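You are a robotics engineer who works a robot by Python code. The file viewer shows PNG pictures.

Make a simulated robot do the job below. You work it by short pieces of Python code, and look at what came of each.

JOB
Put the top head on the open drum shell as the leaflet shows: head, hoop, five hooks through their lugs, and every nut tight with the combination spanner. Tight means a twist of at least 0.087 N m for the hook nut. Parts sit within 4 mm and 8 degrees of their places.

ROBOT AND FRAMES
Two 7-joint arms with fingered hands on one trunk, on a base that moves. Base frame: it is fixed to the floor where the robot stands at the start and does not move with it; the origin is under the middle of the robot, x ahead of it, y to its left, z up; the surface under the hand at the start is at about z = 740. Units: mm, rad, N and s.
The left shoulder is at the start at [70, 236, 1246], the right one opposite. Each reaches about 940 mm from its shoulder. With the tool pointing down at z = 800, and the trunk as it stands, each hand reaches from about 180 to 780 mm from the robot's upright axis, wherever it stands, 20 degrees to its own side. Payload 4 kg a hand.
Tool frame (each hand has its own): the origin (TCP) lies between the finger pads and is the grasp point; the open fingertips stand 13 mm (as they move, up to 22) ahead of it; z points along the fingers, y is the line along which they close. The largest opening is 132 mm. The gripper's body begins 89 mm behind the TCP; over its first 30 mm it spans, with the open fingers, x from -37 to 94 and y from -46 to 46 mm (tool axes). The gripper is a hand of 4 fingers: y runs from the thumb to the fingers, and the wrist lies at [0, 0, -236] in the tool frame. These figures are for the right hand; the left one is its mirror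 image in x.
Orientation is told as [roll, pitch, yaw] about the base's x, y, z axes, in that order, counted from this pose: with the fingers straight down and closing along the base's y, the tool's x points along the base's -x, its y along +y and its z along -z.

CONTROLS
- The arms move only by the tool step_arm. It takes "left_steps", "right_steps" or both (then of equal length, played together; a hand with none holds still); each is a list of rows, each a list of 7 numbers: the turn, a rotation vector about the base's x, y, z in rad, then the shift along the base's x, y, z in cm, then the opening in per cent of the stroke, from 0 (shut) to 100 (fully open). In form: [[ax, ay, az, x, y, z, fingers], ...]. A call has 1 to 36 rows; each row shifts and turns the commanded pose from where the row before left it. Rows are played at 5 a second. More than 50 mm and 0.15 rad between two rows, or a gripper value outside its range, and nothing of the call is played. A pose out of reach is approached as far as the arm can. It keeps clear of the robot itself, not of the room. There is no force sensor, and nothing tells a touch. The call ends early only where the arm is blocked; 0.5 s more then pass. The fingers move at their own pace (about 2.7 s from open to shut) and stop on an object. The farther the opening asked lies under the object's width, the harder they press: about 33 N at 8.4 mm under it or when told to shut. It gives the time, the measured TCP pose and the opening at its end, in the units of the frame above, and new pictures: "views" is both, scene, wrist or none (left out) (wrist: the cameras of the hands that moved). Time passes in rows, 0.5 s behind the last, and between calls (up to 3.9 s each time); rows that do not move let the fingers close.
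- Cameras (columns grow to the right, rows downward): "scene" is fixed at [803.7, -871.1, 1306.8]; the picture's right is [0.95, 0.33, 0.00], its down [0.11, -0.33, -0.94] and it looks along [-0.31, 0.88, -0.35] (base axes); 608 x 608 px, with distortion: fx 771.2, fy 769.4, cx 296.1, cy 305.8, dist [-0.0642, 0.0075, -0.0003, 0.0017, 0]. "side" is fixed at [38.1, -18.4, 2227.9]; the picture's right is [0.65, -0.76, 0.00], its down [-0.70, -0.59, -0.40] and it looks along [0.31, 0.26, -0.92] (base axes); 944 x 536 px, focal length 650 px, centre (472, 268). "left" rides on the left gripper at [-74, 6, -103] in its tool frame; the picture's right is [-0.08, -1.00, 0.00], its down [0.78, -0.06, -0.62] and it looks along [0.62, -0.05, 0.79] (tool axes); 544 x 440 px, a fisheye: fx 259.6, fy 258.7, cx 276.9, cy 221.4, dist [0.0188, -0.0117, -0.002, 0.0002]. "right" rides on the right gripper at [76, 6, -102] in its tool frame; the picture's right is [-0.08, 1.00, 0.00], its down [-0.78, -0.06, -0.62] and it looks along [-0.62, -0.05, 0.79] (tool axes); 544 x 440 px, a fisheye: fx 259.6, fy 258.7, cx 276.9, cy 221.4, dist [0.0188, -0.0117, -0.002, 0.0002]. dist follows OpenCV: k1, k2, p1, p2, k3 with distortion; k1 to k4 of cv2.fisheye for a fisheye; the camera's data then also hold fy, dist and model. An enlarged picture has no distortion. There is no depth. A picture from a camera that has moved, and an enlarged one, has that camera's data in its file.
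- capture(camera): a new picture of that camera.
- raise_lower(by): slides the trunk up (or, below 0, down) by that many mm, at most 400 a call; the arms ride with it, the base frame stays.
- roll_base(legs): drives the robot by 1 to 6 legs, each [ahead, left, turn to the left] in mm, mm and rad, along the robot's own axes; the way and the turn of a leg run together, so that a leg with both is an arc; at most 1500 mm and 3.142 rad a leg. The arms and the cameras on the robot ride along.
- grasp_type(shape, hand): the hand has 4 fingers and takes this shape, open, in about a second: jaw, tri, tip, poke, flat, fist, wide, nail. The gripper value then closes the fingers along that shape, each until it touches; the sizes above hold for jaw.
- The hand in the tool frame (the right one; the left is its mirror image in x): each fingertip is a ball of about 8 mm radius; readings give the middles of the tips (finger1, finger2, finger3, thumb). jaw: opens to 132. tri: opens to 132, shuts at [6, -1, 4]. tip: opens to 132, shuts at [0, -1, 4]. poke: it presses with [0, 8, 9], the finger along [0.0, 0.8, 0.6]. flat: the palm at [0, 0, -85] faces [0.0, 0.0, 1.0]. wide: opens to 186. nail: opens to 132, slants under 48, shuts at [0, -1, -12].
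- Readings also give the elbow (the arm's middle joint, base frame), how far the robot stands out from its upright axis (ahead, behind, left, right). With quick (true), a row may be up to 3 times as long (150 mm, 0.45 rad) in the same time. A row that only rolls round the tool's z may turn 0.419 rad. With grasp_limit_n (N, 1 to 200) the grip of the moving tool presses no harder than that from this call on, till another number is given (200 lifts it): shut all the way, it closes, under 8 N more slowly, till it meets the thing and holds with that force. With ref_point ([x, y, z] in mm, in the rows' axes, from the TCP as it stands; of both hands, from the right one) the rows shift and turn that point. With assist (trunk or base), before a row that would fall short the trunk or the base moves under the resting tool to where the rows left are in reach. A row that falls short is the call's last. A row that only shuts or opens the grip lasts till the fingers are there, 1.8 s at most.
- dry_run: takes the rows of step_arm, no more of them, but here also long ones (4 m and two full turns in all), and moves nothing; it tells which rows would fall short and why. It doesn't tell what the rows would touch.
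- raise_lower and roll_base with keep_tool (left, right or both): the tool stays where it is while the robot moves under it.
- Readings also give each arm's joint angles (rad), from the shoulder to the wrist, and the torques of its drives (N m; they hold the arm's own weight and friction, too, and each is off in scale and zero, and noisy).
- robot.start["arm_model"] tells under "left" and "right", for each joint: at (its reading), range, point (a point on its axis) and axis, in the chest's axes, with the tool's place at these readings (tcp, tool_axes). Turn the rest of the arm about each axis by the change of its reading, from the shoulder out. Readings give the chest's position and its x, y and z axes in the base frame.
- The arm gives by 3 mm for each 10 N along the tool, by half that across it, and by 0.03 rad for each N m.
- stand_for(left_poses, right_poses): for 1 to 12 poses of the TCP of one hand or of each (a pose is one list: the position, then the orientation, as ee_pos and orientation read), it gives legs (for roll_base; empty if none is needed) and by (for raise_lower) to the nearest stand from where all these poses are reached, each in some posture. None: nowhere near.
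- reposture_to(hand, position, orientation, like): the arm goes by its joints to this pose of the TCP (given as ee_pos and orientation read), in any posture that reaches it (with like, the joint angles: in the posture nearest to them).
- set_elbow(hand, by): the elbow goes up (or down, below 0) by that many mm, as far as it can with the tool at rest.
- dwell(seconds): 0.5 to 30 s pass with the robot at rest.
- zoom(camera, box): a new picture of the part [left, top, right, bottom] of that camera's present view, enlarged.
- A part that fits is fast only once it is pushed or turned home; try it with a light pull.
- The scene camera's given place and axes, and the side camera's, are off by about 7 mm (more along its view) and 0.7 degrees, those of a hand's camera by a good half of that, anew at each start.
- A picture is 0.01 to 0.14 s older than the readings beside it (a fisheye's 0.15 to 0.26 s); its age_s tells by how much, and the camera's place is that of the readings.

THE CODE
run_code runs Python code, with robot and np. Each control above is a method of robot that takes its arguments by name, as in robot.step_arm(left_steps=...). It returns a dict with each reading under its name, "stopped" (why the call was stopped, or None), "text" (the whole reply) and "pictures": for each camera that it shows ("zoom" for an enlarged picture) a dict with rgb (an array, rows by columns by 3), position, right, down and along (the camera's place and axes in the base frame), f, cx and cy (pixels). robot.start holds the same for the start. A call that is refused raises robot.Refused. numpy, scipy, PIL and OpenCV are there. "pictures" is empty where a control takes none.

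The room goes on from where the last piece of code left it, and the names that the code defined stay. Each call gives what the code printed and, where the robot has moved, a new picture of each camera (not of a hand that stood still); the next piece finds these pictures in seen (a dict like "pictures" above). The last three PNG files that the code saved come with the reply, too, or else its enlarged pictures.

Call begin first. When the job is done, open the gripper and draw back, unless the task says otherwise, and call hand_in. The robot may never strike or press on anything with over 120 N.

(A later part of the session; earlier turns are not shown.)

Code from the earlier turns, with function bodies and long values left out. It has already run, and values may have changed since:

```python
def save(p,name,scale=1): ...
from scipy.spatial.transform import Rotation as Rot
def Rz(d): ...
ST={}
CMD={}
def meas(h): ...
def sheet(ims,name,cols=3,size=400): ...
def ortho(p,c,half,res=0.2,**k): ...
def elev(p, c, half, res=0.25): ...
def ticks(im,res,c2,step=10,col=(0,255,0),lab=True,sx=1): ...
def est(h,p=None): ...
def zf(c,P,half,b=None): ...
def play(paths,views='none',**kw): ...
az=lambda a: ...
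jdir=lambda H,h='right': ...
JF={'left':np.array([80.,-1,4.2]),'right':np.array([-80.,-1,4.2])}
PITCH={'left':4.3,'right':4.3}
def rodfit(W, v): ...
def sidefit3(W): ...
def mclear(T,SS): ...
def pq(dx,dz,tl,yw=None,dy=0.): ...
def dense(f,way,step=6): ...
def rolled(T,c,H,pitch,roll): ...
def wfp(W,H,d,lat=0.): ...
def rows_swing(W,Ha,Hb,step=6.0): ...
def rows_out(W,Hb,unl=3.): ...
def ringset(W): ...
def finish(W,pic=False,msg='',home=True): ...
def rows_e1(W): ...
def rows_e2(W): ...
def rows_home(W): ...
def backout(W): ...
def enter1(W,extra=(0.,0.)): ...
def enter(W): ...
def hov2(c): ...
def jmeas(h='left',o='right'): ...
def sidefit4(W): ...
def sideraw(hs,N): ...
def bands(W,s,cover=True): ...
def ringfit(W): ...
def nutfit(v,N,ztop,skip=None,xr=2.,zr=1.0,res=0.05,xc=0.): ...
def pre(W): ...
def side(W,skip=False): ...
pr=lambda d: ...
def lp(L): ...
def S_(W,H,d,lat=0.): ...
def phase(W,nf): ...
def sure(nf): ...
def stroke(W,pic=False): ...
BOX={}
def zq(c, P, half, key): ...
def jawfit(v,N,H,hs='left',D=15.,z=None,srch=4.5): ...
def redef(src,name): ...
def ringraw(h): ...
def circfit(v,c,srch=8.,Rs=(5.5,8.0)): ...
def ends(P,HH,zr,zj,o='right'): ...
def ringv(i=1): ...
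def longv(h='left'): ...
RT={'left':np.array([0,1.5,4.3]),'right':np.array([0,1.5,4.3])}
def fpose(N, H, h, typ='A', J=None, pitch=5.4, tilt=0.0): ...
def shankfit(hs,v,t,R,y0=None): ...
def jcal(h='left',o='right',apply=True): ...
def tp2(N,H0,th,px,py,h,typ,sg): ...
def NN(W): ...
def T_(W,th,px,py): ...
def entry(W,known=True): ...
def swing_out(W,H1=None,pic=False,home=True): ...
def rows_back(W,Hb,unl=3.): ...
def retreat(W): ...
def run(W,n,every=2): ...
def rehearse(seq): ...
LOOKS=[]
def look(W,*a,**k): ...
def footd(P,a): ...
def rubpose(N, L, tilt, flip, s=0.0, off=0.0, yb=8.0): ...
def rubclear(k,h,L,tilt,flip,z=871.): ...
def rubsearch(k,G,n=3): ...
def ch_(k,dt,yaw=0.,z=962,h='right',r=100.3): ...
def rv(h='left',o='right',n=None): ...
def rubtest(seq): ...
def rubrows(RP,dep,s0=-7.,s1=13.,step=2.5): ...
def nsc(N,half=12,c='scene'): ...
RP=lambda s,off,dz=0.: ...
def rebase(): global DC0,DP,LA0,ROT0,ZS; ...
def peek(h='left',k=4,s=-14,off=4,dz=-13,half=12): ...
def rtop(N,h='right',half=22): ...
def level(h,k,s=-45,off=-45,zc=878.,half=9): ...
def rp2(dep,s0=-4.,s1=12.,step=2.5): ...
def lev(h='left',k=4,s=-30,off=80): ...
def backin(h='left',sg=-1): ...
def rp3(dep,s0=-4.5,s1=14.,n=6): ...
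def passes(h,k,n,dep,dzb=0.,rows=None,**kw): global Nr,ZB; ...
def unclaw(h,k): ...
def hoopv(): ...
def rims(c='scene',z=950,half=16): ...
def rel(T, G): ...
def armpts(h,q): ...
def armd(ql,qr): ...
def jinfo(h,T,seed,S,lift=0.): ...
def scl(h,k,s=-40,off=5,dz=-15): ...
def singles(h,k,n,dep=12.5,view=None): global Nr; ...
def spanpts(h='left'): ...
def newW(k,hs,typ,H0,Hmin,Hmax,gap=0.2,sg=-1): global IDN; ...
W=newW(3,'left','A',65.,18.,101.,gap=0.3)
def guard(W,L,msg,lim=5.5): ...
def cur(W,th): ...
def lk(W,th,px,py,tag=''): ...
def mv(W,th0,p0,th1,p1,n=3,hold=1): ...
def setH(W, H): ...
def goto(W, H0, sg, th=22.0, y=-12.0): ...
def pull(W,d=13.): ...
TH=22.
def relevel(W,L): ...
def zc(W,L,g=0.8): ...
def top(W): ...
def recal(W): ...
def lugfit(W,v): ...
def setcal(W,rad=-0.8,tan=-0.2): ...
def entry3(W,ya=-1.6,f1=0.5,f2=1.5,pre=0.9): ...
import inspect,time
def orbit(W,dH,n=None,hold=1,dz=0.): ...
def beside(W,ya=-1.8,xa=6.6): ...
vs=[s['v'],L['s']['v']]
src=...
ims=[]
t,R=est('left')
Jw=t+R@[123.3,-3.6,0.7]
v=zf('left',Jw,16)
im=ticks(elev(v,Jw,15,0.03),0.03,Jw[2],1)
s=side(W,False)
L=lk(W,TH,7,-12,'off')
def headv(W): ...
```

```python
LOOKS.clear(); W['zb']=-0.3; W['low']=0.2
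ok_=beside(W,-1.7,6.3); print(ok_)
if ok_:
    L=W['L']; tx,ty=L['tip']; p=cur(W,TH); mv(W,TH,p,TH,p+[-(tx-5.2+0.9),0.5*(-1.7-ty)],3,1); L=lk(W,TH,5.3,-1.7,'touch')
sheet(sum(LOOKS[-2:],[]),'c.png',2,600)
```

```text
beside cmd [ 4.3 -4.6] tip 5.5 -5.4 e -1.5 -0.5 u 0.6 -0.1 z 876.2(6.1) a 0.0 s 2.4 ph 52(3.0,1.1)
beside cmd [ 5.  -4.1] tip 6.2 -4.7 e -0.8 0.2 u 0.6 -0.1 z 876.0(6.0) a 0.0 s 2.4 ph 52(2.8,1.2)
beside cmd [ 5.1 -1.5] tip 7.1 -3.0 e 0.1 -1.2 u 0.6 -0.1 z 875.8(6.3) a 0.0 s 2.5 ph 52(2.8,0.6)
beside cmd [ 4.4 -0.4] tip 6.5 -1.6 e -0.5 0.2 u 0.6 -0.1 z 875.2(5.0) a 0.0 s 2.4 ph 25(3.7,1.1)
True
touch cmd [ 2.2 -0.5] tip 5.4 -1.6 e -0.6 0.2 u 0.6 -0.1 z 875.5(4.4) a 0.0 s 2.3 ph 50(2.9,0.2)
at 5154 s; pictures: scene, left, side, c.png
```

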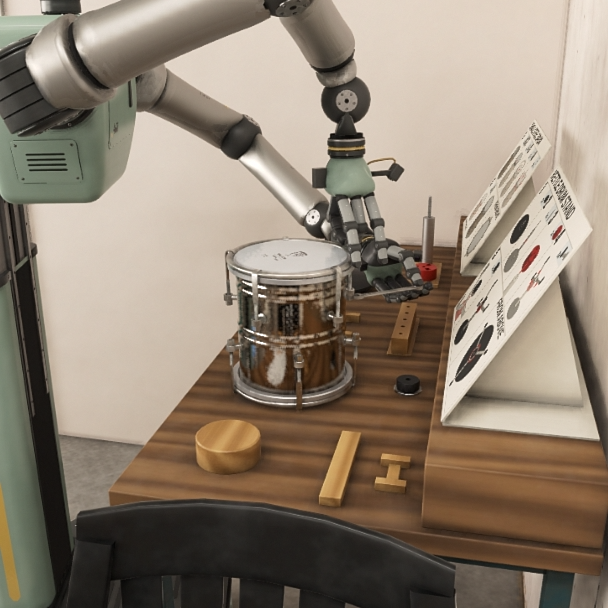

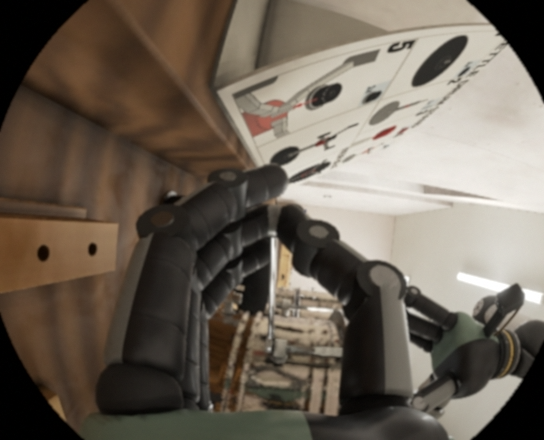

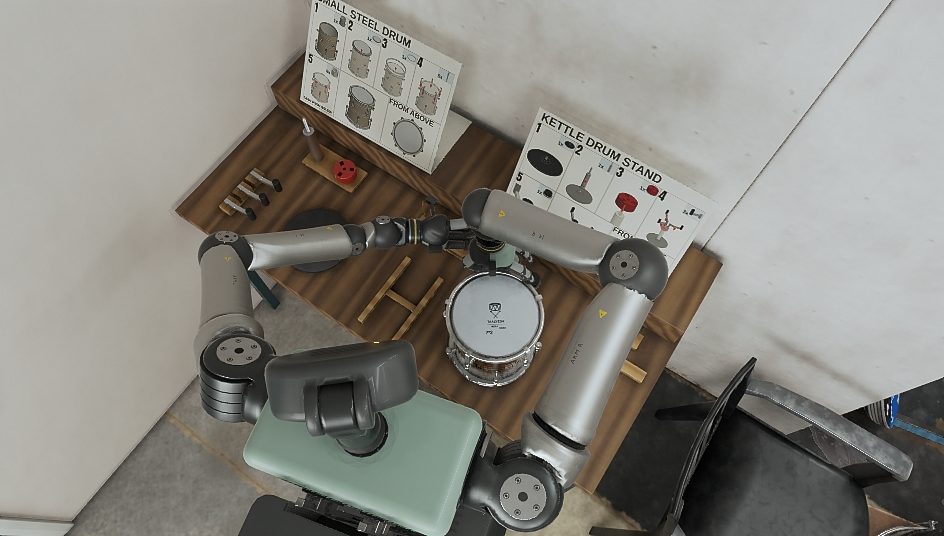

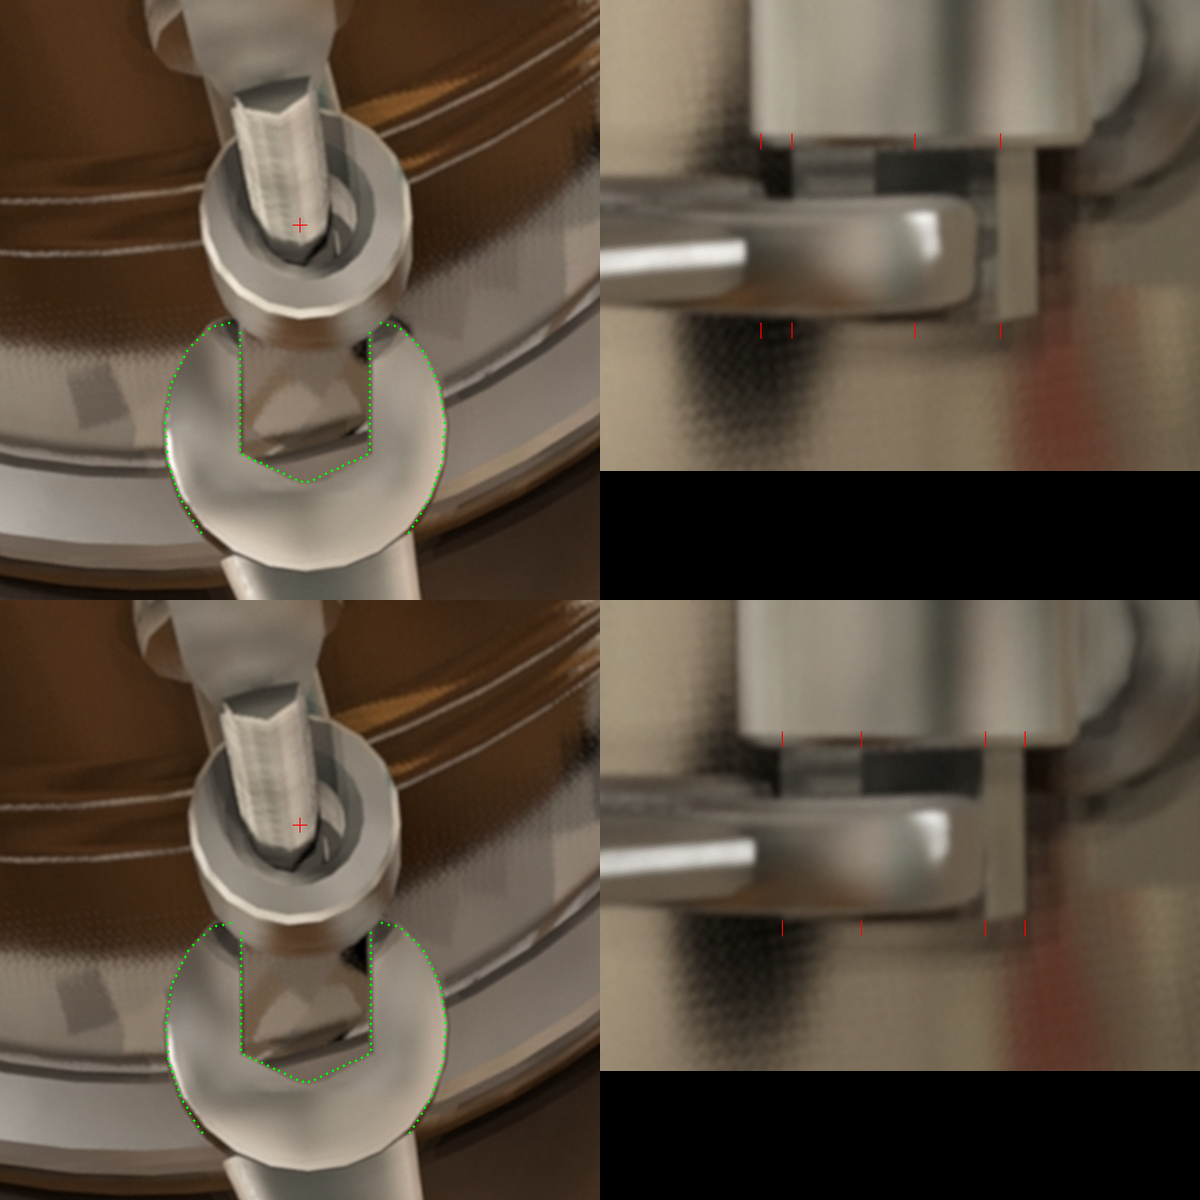

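```python
LOOKS.clear()
p=cur(W,TH); mv(W,TH,p,10,p+[-0.2,0.],4,1); L=lk(W,10,5.3,-1.7,'half')
p=cur(W,10); mv(W,10,p,0,p+[0,0.3],4,1); L=lk(W,0,5.3,-1.7,'sq')
sheet(sum(LOOKS[-3:],[]),'c.png',2,600)
```

```text
half cmd [ 2.  -0.5] tip 5.6 -2.0 e -0.5 -0.2 u 0.6 -0.1 z 875.9(3.3) a 0.0 s 2.1 ph 51(2.2,0.6)
sq cmd [ 2.  -0.2] tip 5.6 -1.5 e -0.5 0.1 u 0.5 -0.3 z 874.2(5.1) a 1.0 s 2.1 ph 52(3.7,0.4)
at 5158 s; pictures: scene, left, side, c.png
```

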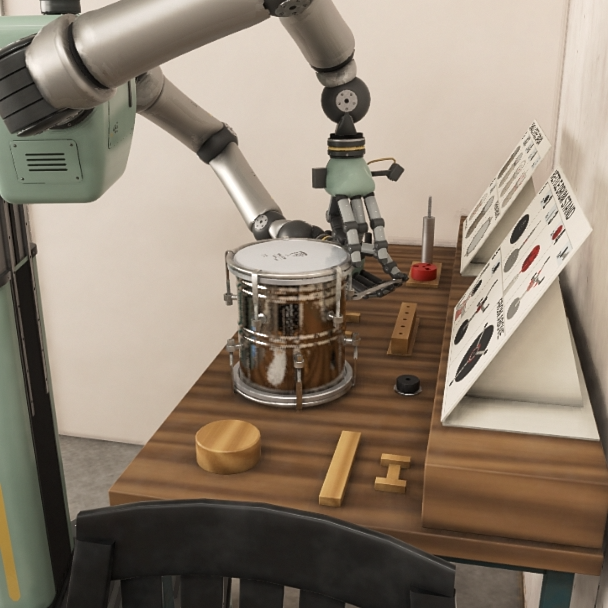

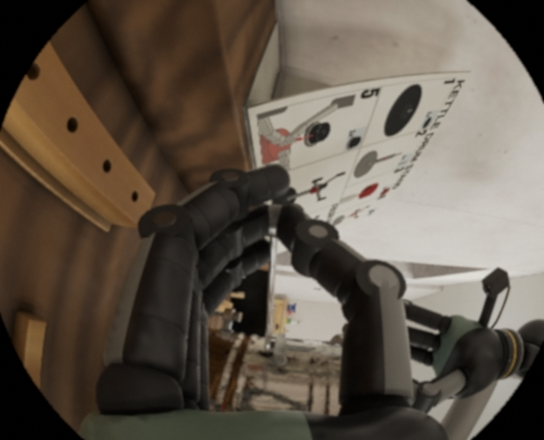

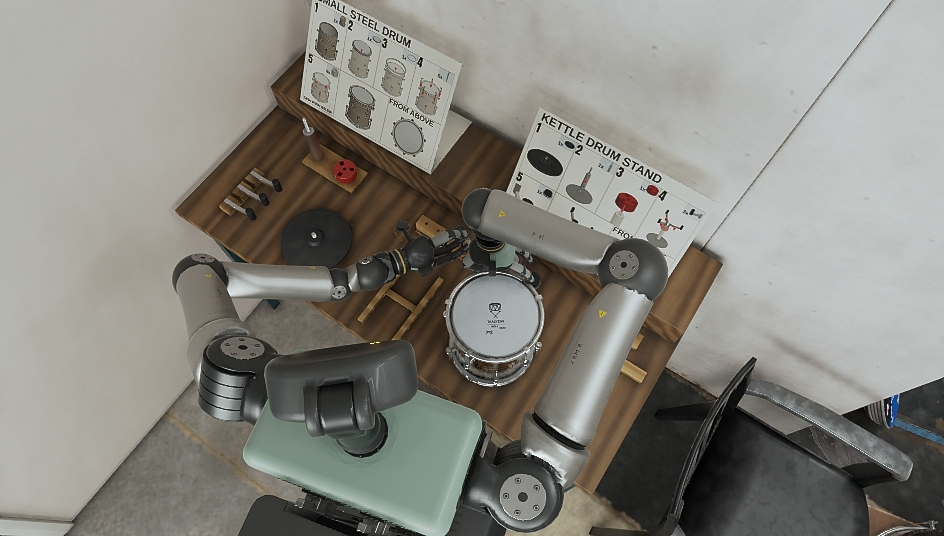

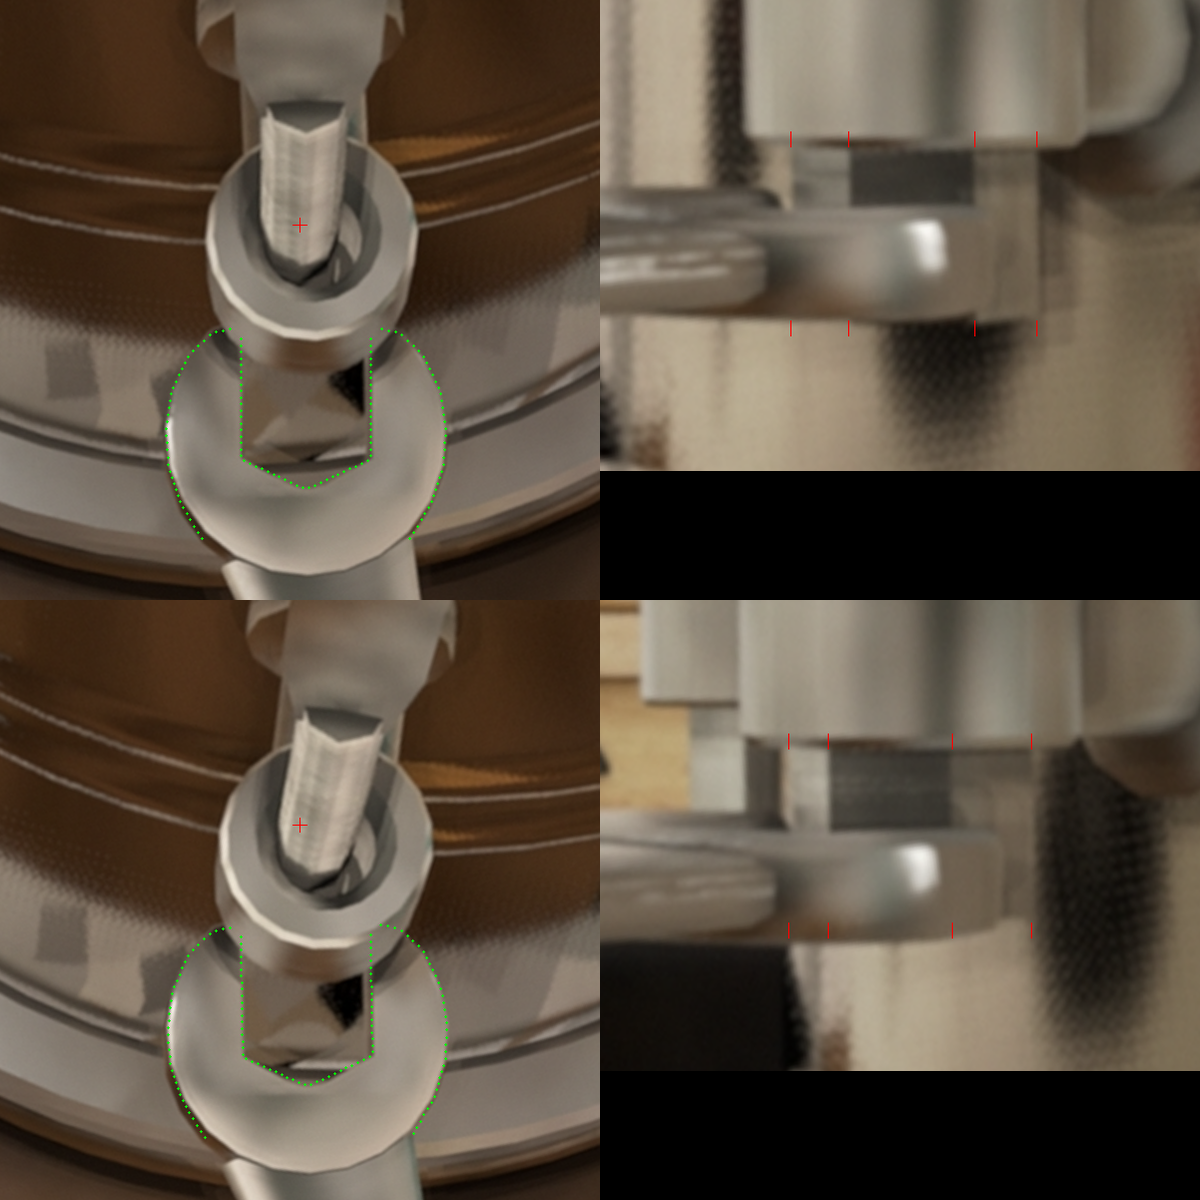

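```python
LOOKS.clear()
p=cur(W,0); W['c'][2]+=1.2; mv(W,0,p,0,p+[0.7,1.8],3,1); L=lk(W,0,5.3,0,'in')
t0=L['tip'][1]
if t0>-0.6:
    p=cur(W,0); mv(W,0,p,0,p+[0.3,3.],3,1); L=lk(W,0,5.3,3,'in2')
sheet(sum(LOOKS[-3:],[]),'c.png',2,600)
```

```text
in cmd [2.7 1.6] tip 5.6 -0.0 e -0.5 0.1 u 0.6 -0.1 z 874.7(4.9) a 0.0 s 1.9 ph 49(3.6,1.0)
in2 cmd [3.  4.6] tip 5.5 4.1 e -0.5 1.2 u 0.6 -0.1 z 875.3(6.8) a 0.0 s 1.6 ph 50(3.8,2.1)
at 5161 s; pictures: scene, left, side, c.png
```

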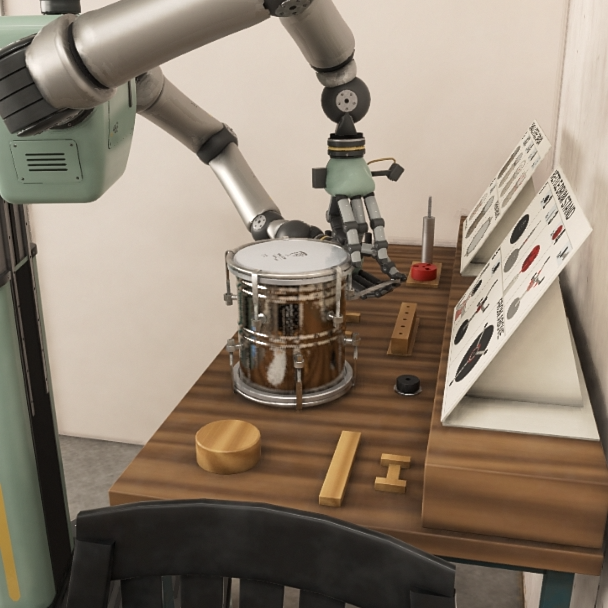

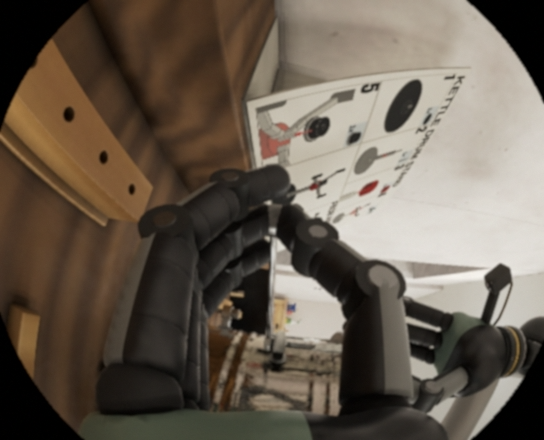

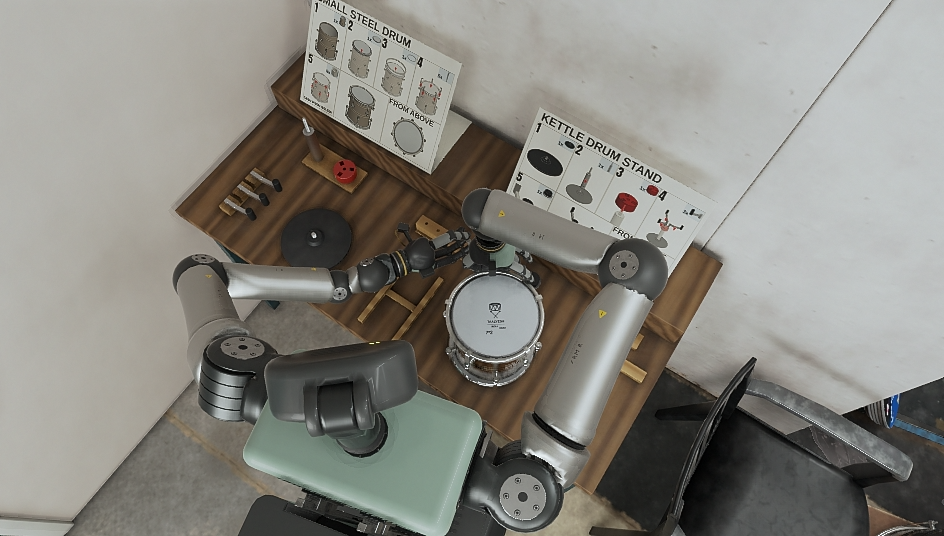

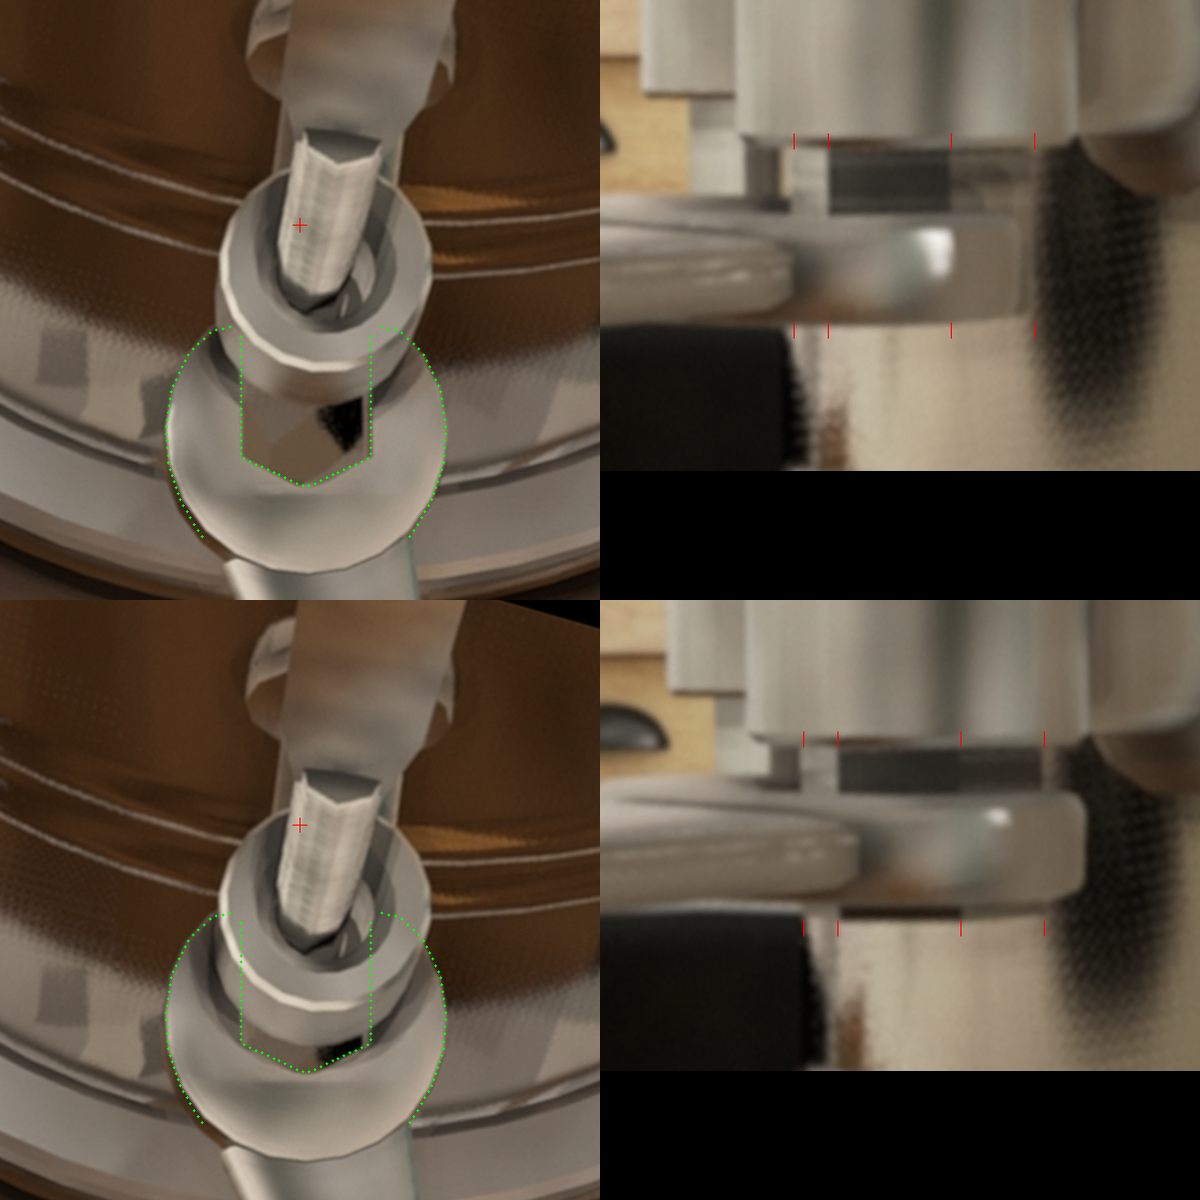

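```python
print([k for k in ST if k.startswith('left')])
def curH(W):
    hs=W['hs']; T=CMD[hs]; a=T[1]@(RT[hs]-JF[hs]); return W['H0']+(np.degrees(np.arctan2(a[1],a[0]))-W['H0']+180)%360-180
def tq(h):
    k=[k for k in ST if k.startswith(h) and 'torque' in k][0]; return np.array(ST[k])
def probe(W,tag=''):
    hs=W['hs']; H=curH(W); W['H0']=H; L=look(W,0,5.2,6.5); W['L']=L; t,R=meas(hs); T=CMD[hs]; tn=az(H+90); ft=np.array(ST[hs+'_fingertips'])
    w=np.degrees(Rot.from_matrix(R@T[1].T).as_rotvec())
    print(tag,'H %.1f'%H,'lag %.2f yaw %.2f'%((T[0]-t)@tn,w[2]),'| a %.1f tip %.1f %.1f z %.1f(%.1f) s %.1f'%(L['f']['ang'],*L['tip'],L['s']['zj'],L['s']['sc'],L['f']['s']),'ld',L['ld'].round(2),'rel %.0f(%.1f)'%(phase(W,L['s']['nf']),L['s']['nf']['mg']),'fz %.1f %.1f sep %.1f'%(ft[1,2],ft[3,2],ft[1,1]-ft[3,1]),'tq',tq(hs).round(2))
    return L
LOOKS.clear(); p=cur(W,0); mv(W,0,p,0,p+[0.1,2.3],3,1); L=probe(W)
for i in range(4):
    orbit(W,8.5,n=3); L=probe(W)
    if np.abs(L['ld']).max()>0.6 or L['f']['ang']<-2.2: break
sheet(LOOKS[0]+LOOKS[-1],'c.png',2,600)
```

```text
['left_ee_pos', 'left_orientation', 'left_grip_width', 'left_shape', 'left_fingertips', 'left_joint angles', 'left_joint torques', 'left_elbow', "left joints allow a turn about the tool's z of", 'left hand out of reach, approached as far as the arm can']
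 H 65.5 lag 1.26 yaw 0.23 | a 0.0 tip 5.6 6.2 z 875.7(7.7) s 1.6 ld [-0.65  0.18] rel 1(3.7) fz 5.4 2.9 sep 13.1 tq [13.75  4.76  8.14  4.4   1.68  0.84 -0.16]
 H 74.0 lag -0.31 yaw -0.08 | a 4.0 tip 6.1 6.3 z 876.0(7.3) s 1.6 ld [-0.69  0.2 ] rel -1(3.5) fz 5.4 3.0 sep 13.9 tq [12.29  4.69  6.75  5.6   1.21  1.12 -0.13]
at 5164 s; pictures: scene, left, side, c.png
```

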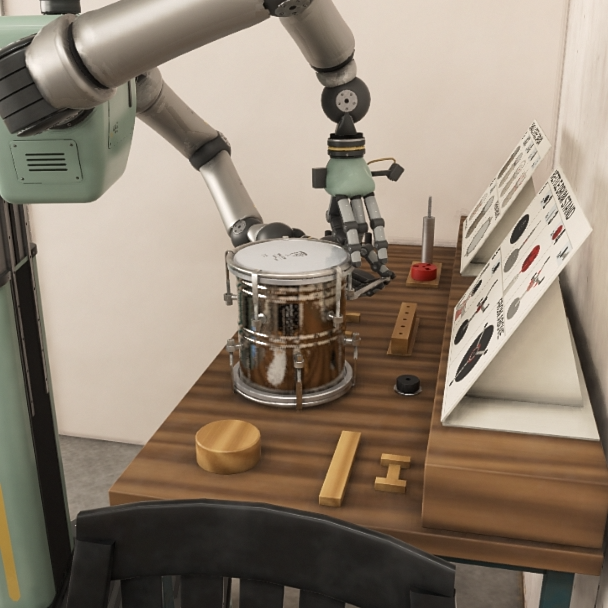

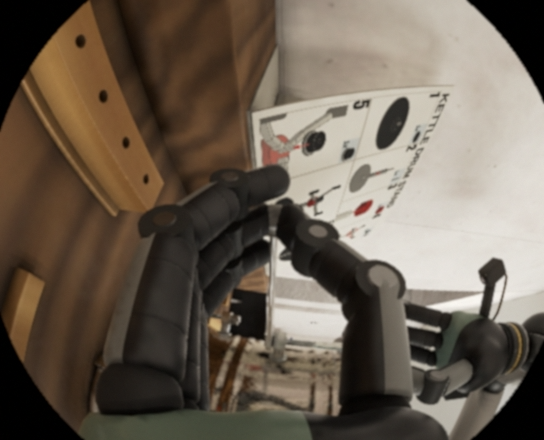

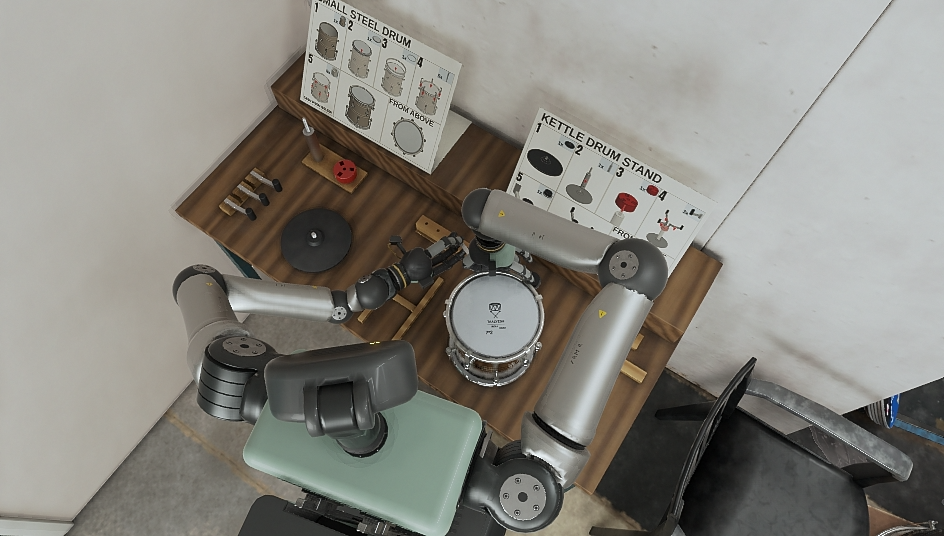

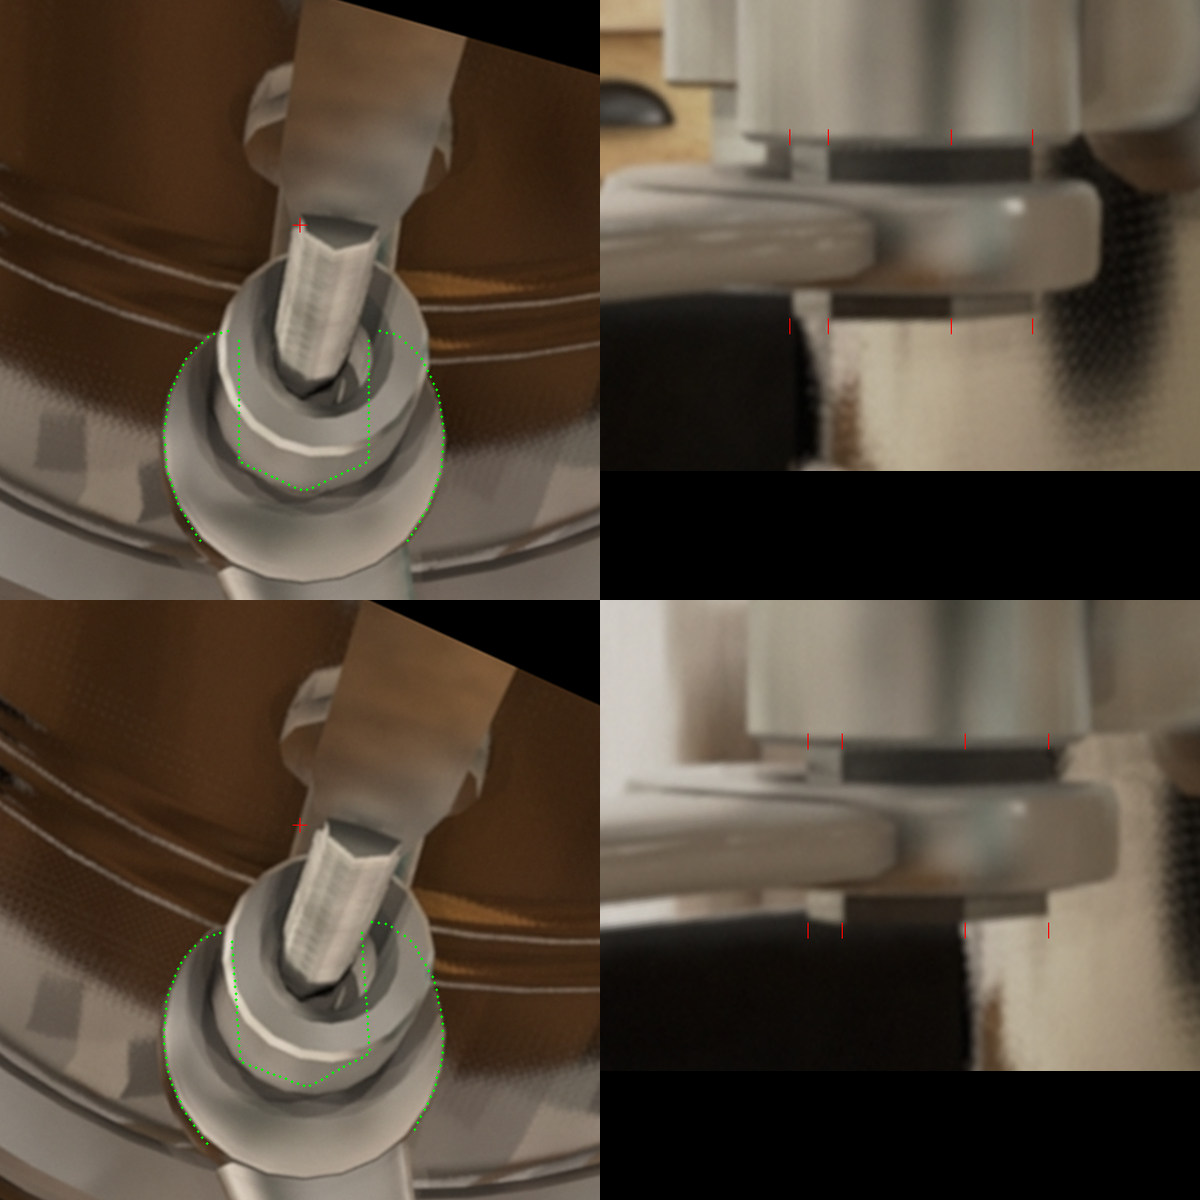

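```python
def handle(W,v,H,z):
    # direction and offset of the shank in the picture from above
    ex=az(H); ey=Rz(90)@ex; N=W['N0']+W['cal']; out=[]
    c=np.r_[N[:2],z+1.7]+ex*27; im=ortho(v,c,(12,11),0.1,ex=ex,ey=ey); return im
LOOKS.clear(); ld0=L['ld'].copy()
for i in range(3):
    orbit(W,8.5,n=3); L=probe(W)
    if np.abs(L['ld']-ld0).max()>0.5: break
sheet(LOOKS[0]+LOOKS[-1],'c.png',2,600)
```

```text
H 82.5 lag 2.08 yaw -0.17 | a 3.5 tip 6.0 6.4 z 875.8(5.8) s 1.6 ld [-0.67  0.23] rel -1(1.7) fz 3.9 3.0 sep 14.2 tq [11.46  4.01  7.01  5.31  1.36  0.85 -0.28]
 H 91.0 lag 1.64 yaw -0.06 | a 3.0 tip 5.7 6.8 z 875.7(5.7) s 1.5 ld [-0.6  0.2] rel -1(3.9) fz 4.7 3.3 sep 12.2 tq [10.13  2.99  5.75  6.3   0.77  1.19 -0.17]
 H 99.5 lag -0.38 yaw -0.03 | a 1.0 tip 5.5 7.0 z 875.9(5.9) s 1.5 ld [-0.62  0.23] rel 0(2.8) fz 4.7 3.3 sep 12.2 tq [ 8.93  2.18  4.84  6.11  0.51  1.27 -0.21]
at 5169 s; pictures: scene, left, side, c.png
```

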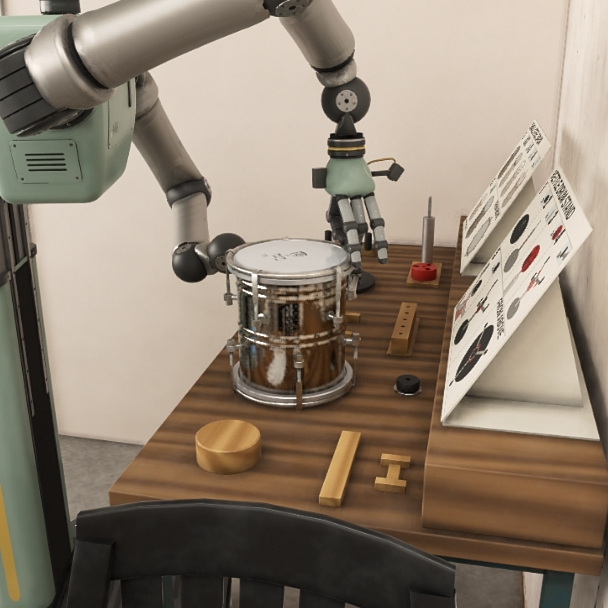

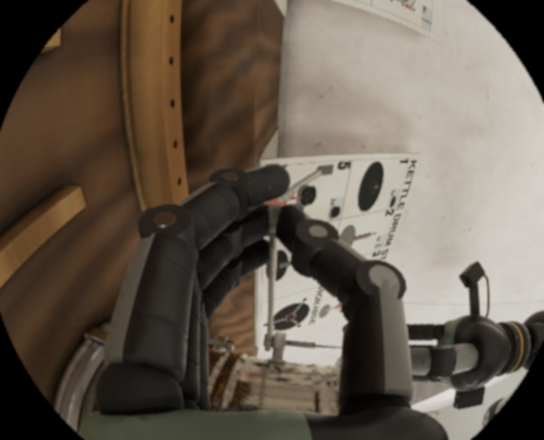

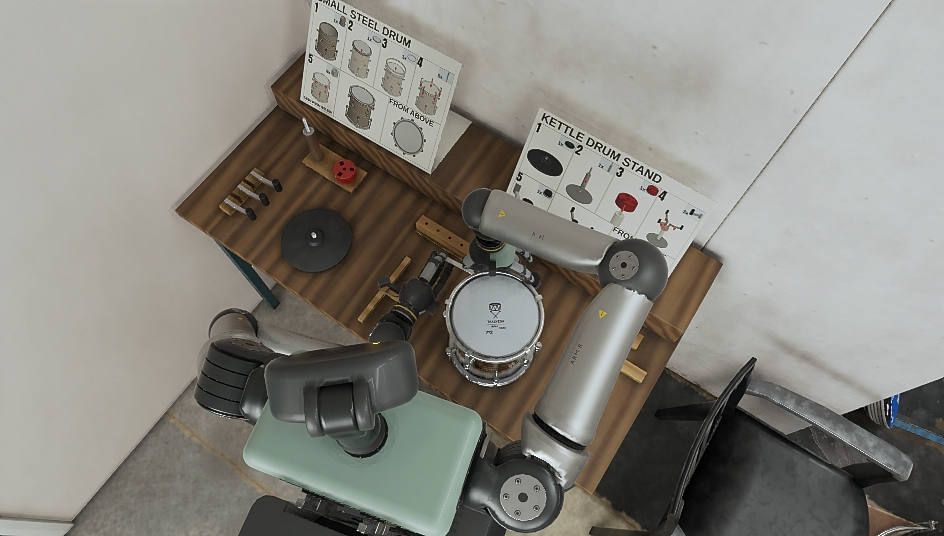

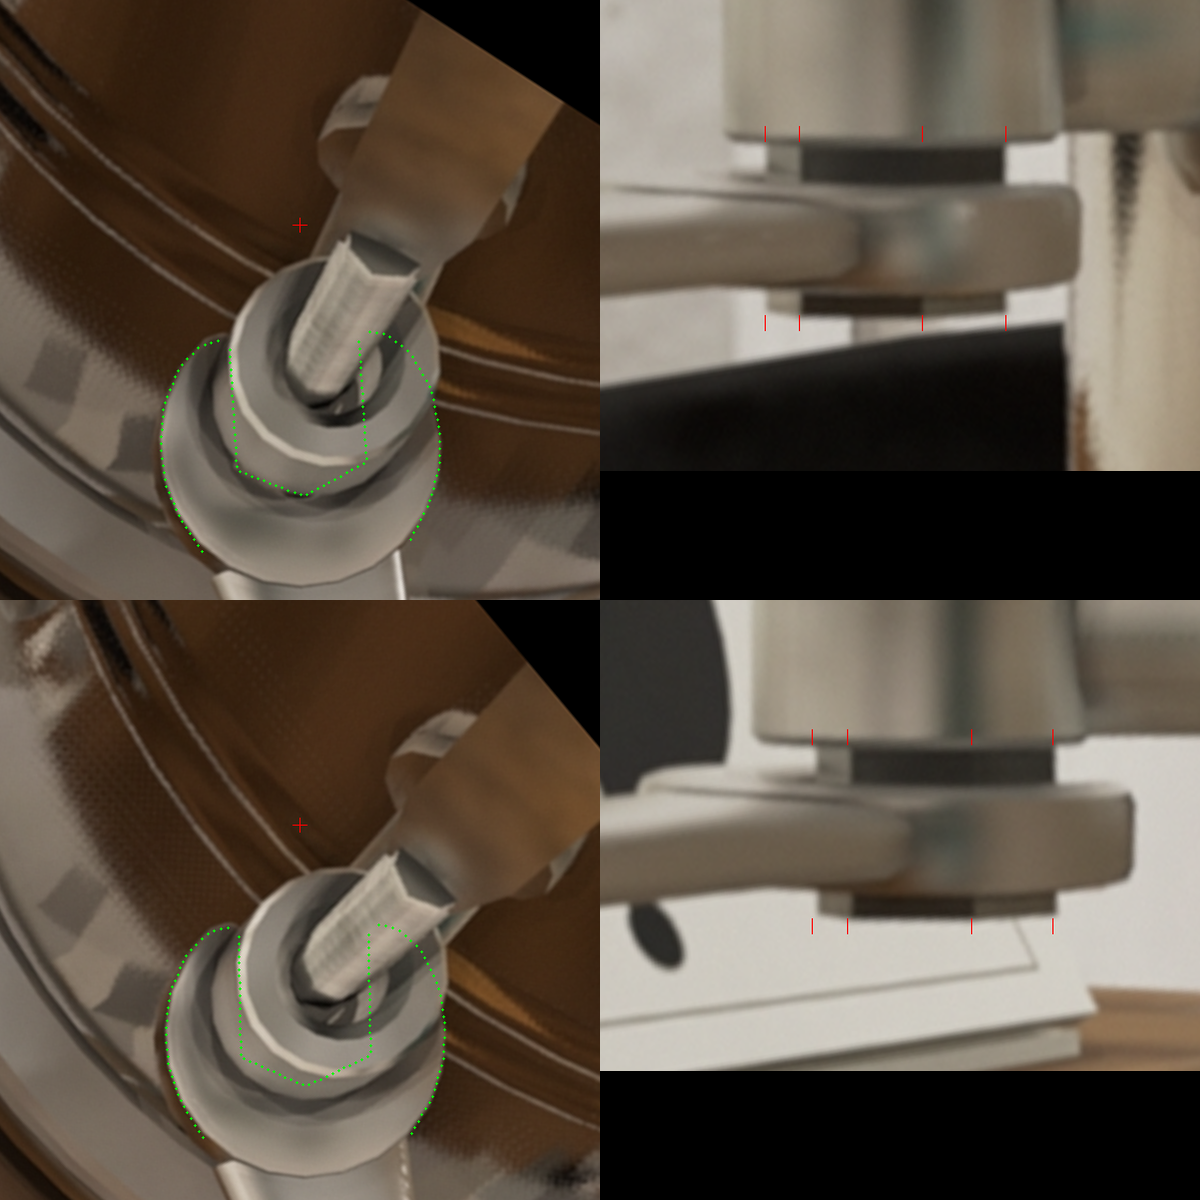

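```python
def out(W,unl=2.5):
    hs=W['hs']; orbit(W,-unl,n=2,hold=0); T=CMD[hs]; j=jdir(curH(W),hs); play({hs:[(T[0]-j*d,T[1]) for d in (1.5,4.5,9,14,18)]})
def enter(W,H0,ya=-1.7,sg=-1,chk=True):
    hs=W['hs']; goto(W,H0,sg); 
    if chk:
        s=side(W,False); ph=phase(W,s['nf']); print('caz %.1f (%.1f,%.1f) gap %.2f ph %.1f'%(s['nf']['caz'],s['nf']['s'],s['nf']['mg'],s['gap'],ph)); W['nfim']=s['nf']['im']
        if 2.<abs(ph)<9 and s['nf']['mg']>0.4: goto(W,H0+ph,sg)
    L=lk(W,TH,7,-12,'off'); JF[hs][1]+=0.0
    if not beside(W,ya,6.4): return 'beside'
    tx,ty=W['L']['tip']; p=cur(W,TH); mv(W,TH,p,TH,p+[-(tx-5.3+0.9),0.5*(ya-ty)],3,1); L=lk(W,TH,5.3,ya,'touch'); tx,ty=L['tip']
    if tx>5.95: p=cur(W,TH); mv(W,TH,p,TH,p+[-0.7,0.5*(ya-ty)],2,1); L=lk(W,TH,5.3,ya,'touch'); tx,ty=L['tip']
    if ty<-3.0 or tx<4.4: return 'touch'
    p=cur(W,TH); zc(W,L,0.5); mv(W,TH,p,10,p+[-0.2,0.5*np.clip(ya-ty,-1,1)],4,1); L=lk(W,10,5.3,ya,'half'); tx,ty=L['tip']
    if ty<-3.2 or tx<4.4: return 'half'
    p=cur(W,10); zc(W,L,0.5); mv(W,10,p,0,p+[0,0.3+0.5*np.clip(ya-ty,-1,1)],4,1); L=lk(W,0,5.3,ya,'sq'); tx,ty=L['tip']
    return push(W)
def push(W):
    L=W['L']; tx,ty=L['tip']
    for i in range(3):
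        p=cur(W,0); zc(W,L,0.5); mv(W,0,p,0,p+[0.6 if i==0 else 0.1,1.8],3,1); t0=ty; L=lk(W,0,5.3,max(ty+1.5,-1),'in'); tx,ty=L['tip']
        if ty>0.3: break
        if ty-t0<0.5 and i>0: return 'blocked'
    else: return 'blocked'
    p=cur(W,0); zc(W,L,0.5); mv(W,0,p,0,p+[0.2,6.3-ty],4,1); L=probe(W,'home')
    return 'ok' if L['tip'][1]>4.5 else 'shallow'
def turn(W,H1,st=10.):
    ld0=W['L']['ld'].copy(); n=int(np.ceil((H1-curH(W))/st)); d=(H1-curH(W))/n
    for i in range(n):
        orbit(W,d,n=3); L=probe(W)
        if np.abs(L['ld']-ld0).max()>0.5 or L['tip'][1]<4 or abs(L['s']['zj']-875.6)>2.5: print('stop'); return False
    return True
LOOKS.clear(); t_=time.time(); out(W); W['gap']=0.; W['H1']=104.; BOX.clear(); r=enter(W,40.); print(r,time.time()-t_)
sheet([W['nfim']]+LOOKS[-1],'c.png',2,600)
```

```text
caz 40.9 (2.2,0.9) gap -0.70 ph 15.5
off cmd [  7. -12.] tip 5.9 -12.4 e -1.7 -0.3 u 0.4 -0.6 z 875.6(3.8) a 0.0 s 2.6 ph 1(2.4,0.4)
beside cmd [ 7.4 -4.4] tip 6.2 -4.3 e -0.8 0.6 u 0.5 -0.6 z 875.2(3.7) a 0.0 s 1.8 ph 21(0.5,0.1)
beside cmd [ 7.5 -2.2] tip 6.3 -2.1 e -0.7 -0.3 u 0.5 -0.6 z 873.3(3.5) a -0.5 s 1.7 ph 21(1.9,0.2)
beside cmd [ 7.6 -1.8] tip 6.2 -3.1 e -0.8 -1.2 u 0.5 -0.6 z 878.2(5.6) a -1.0 s 2.2 ph 26(5.2,1.5)
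beside cmd [ 7.7 -0.7] tip 6.5 -2.6 e -0.5 -0.7 u 0.5 -0.6 z 876.1(3.6) a 0.0 s 1.9 ph 23(5.9,3.1)
beside cmd [7.6 0.1] tip 6.6 -2.6 e -0.5 -0.7 u 0.4 -0.5 z 876.1(3.7) a 0.0 s 1.8 ph 24(5.9,2.7)
beside 62.687376499176025
at 5184 s; pictures: scene, left, side, c.png
```

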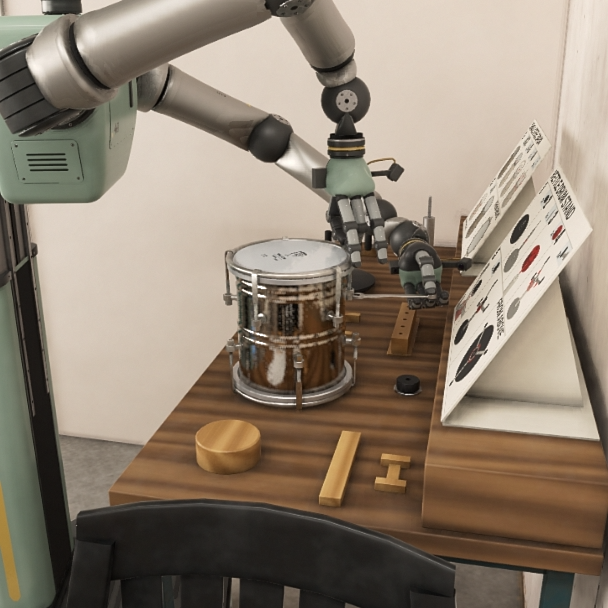

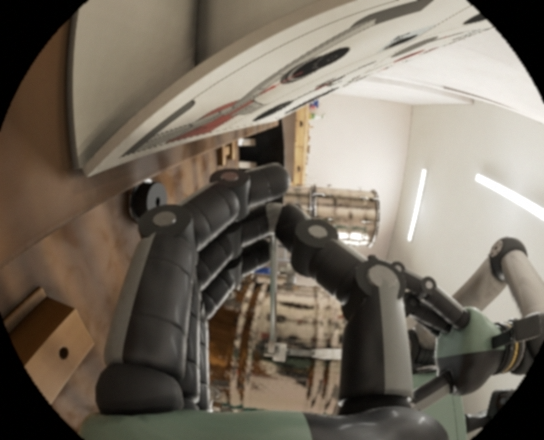

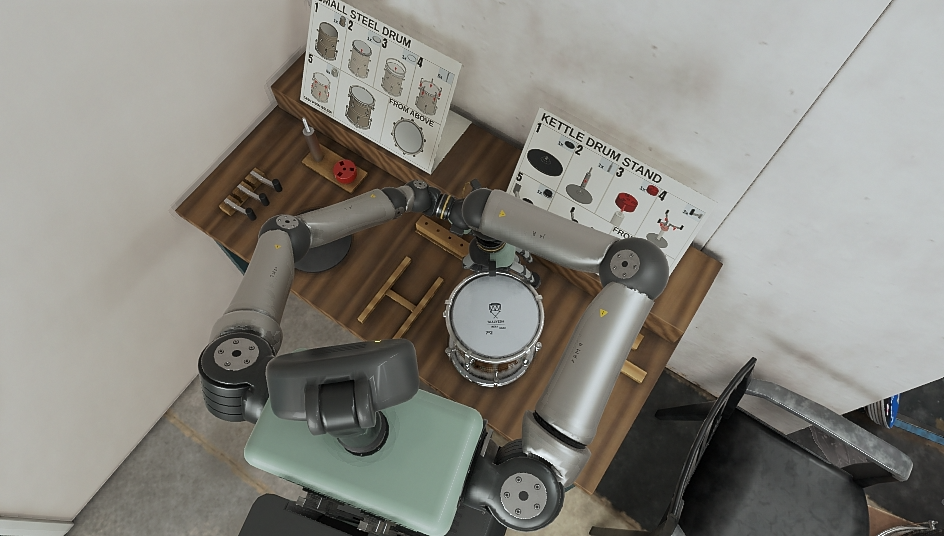

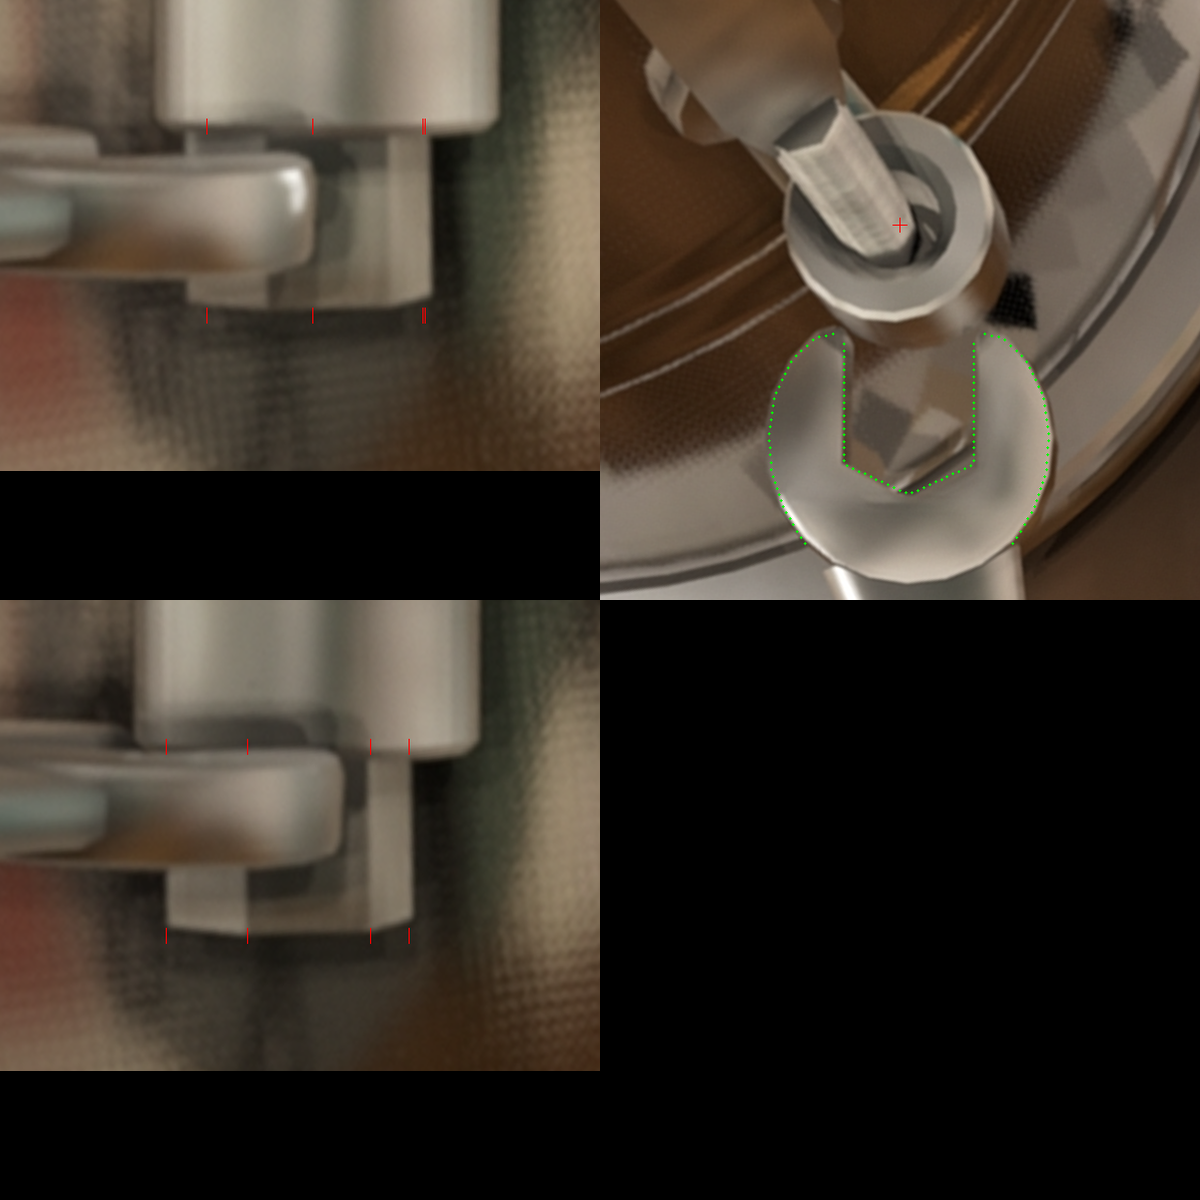

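```python
L=W['L']; ims=[L['s']['k']['im']]; print(L['s']['k']['yj'],L['s']['zl'],L['s']['zr'],L['s']['nf']['zt'],W['c'],JF['left'])
p=cur(W,TH); mv(W,TH,p,TH,p+[0,-4.5],3,1)
t_=time.time(); s=side(W,True); print(time.time()-t_); t_=time.time(); v=top(W); print(time.time()-t_); t_=time.time(); f=jawfit(v,W['N0'],18,'left'); print(time.time()-t_); t_=time.time(); rodfit(W,v); print(time.time()-t_)
t_=time.time(); nutfit(s['v'],W['N'],879.8); print(time.time()-t_); t_=time.time(); shankfit('left',s['v'],*s['v']['tool']); print(time.time()-t_)
print(s['k']['yj'],s['zj'],s['zl'],s['zr']); ims+=[s['k']['im'],s['im'],s['v']['rgb']]
sheet(ims,'c.png',2,600)
```

```text
-5.199999999999999 878.9 875.1146632976487 878.6999999999999 [ 0.     0.    -1.976] [123.3  -3.8   0.7]
2.829641103744507
1.0657026767730713
0.32591772079467773
0.022032499313354492
0.15273571014404297
0.03626275062561035
-5.3999999999999995 875.7404455121309 879.3 875.190445512131
at 5185 s; pictures: scene, side, c.png
```

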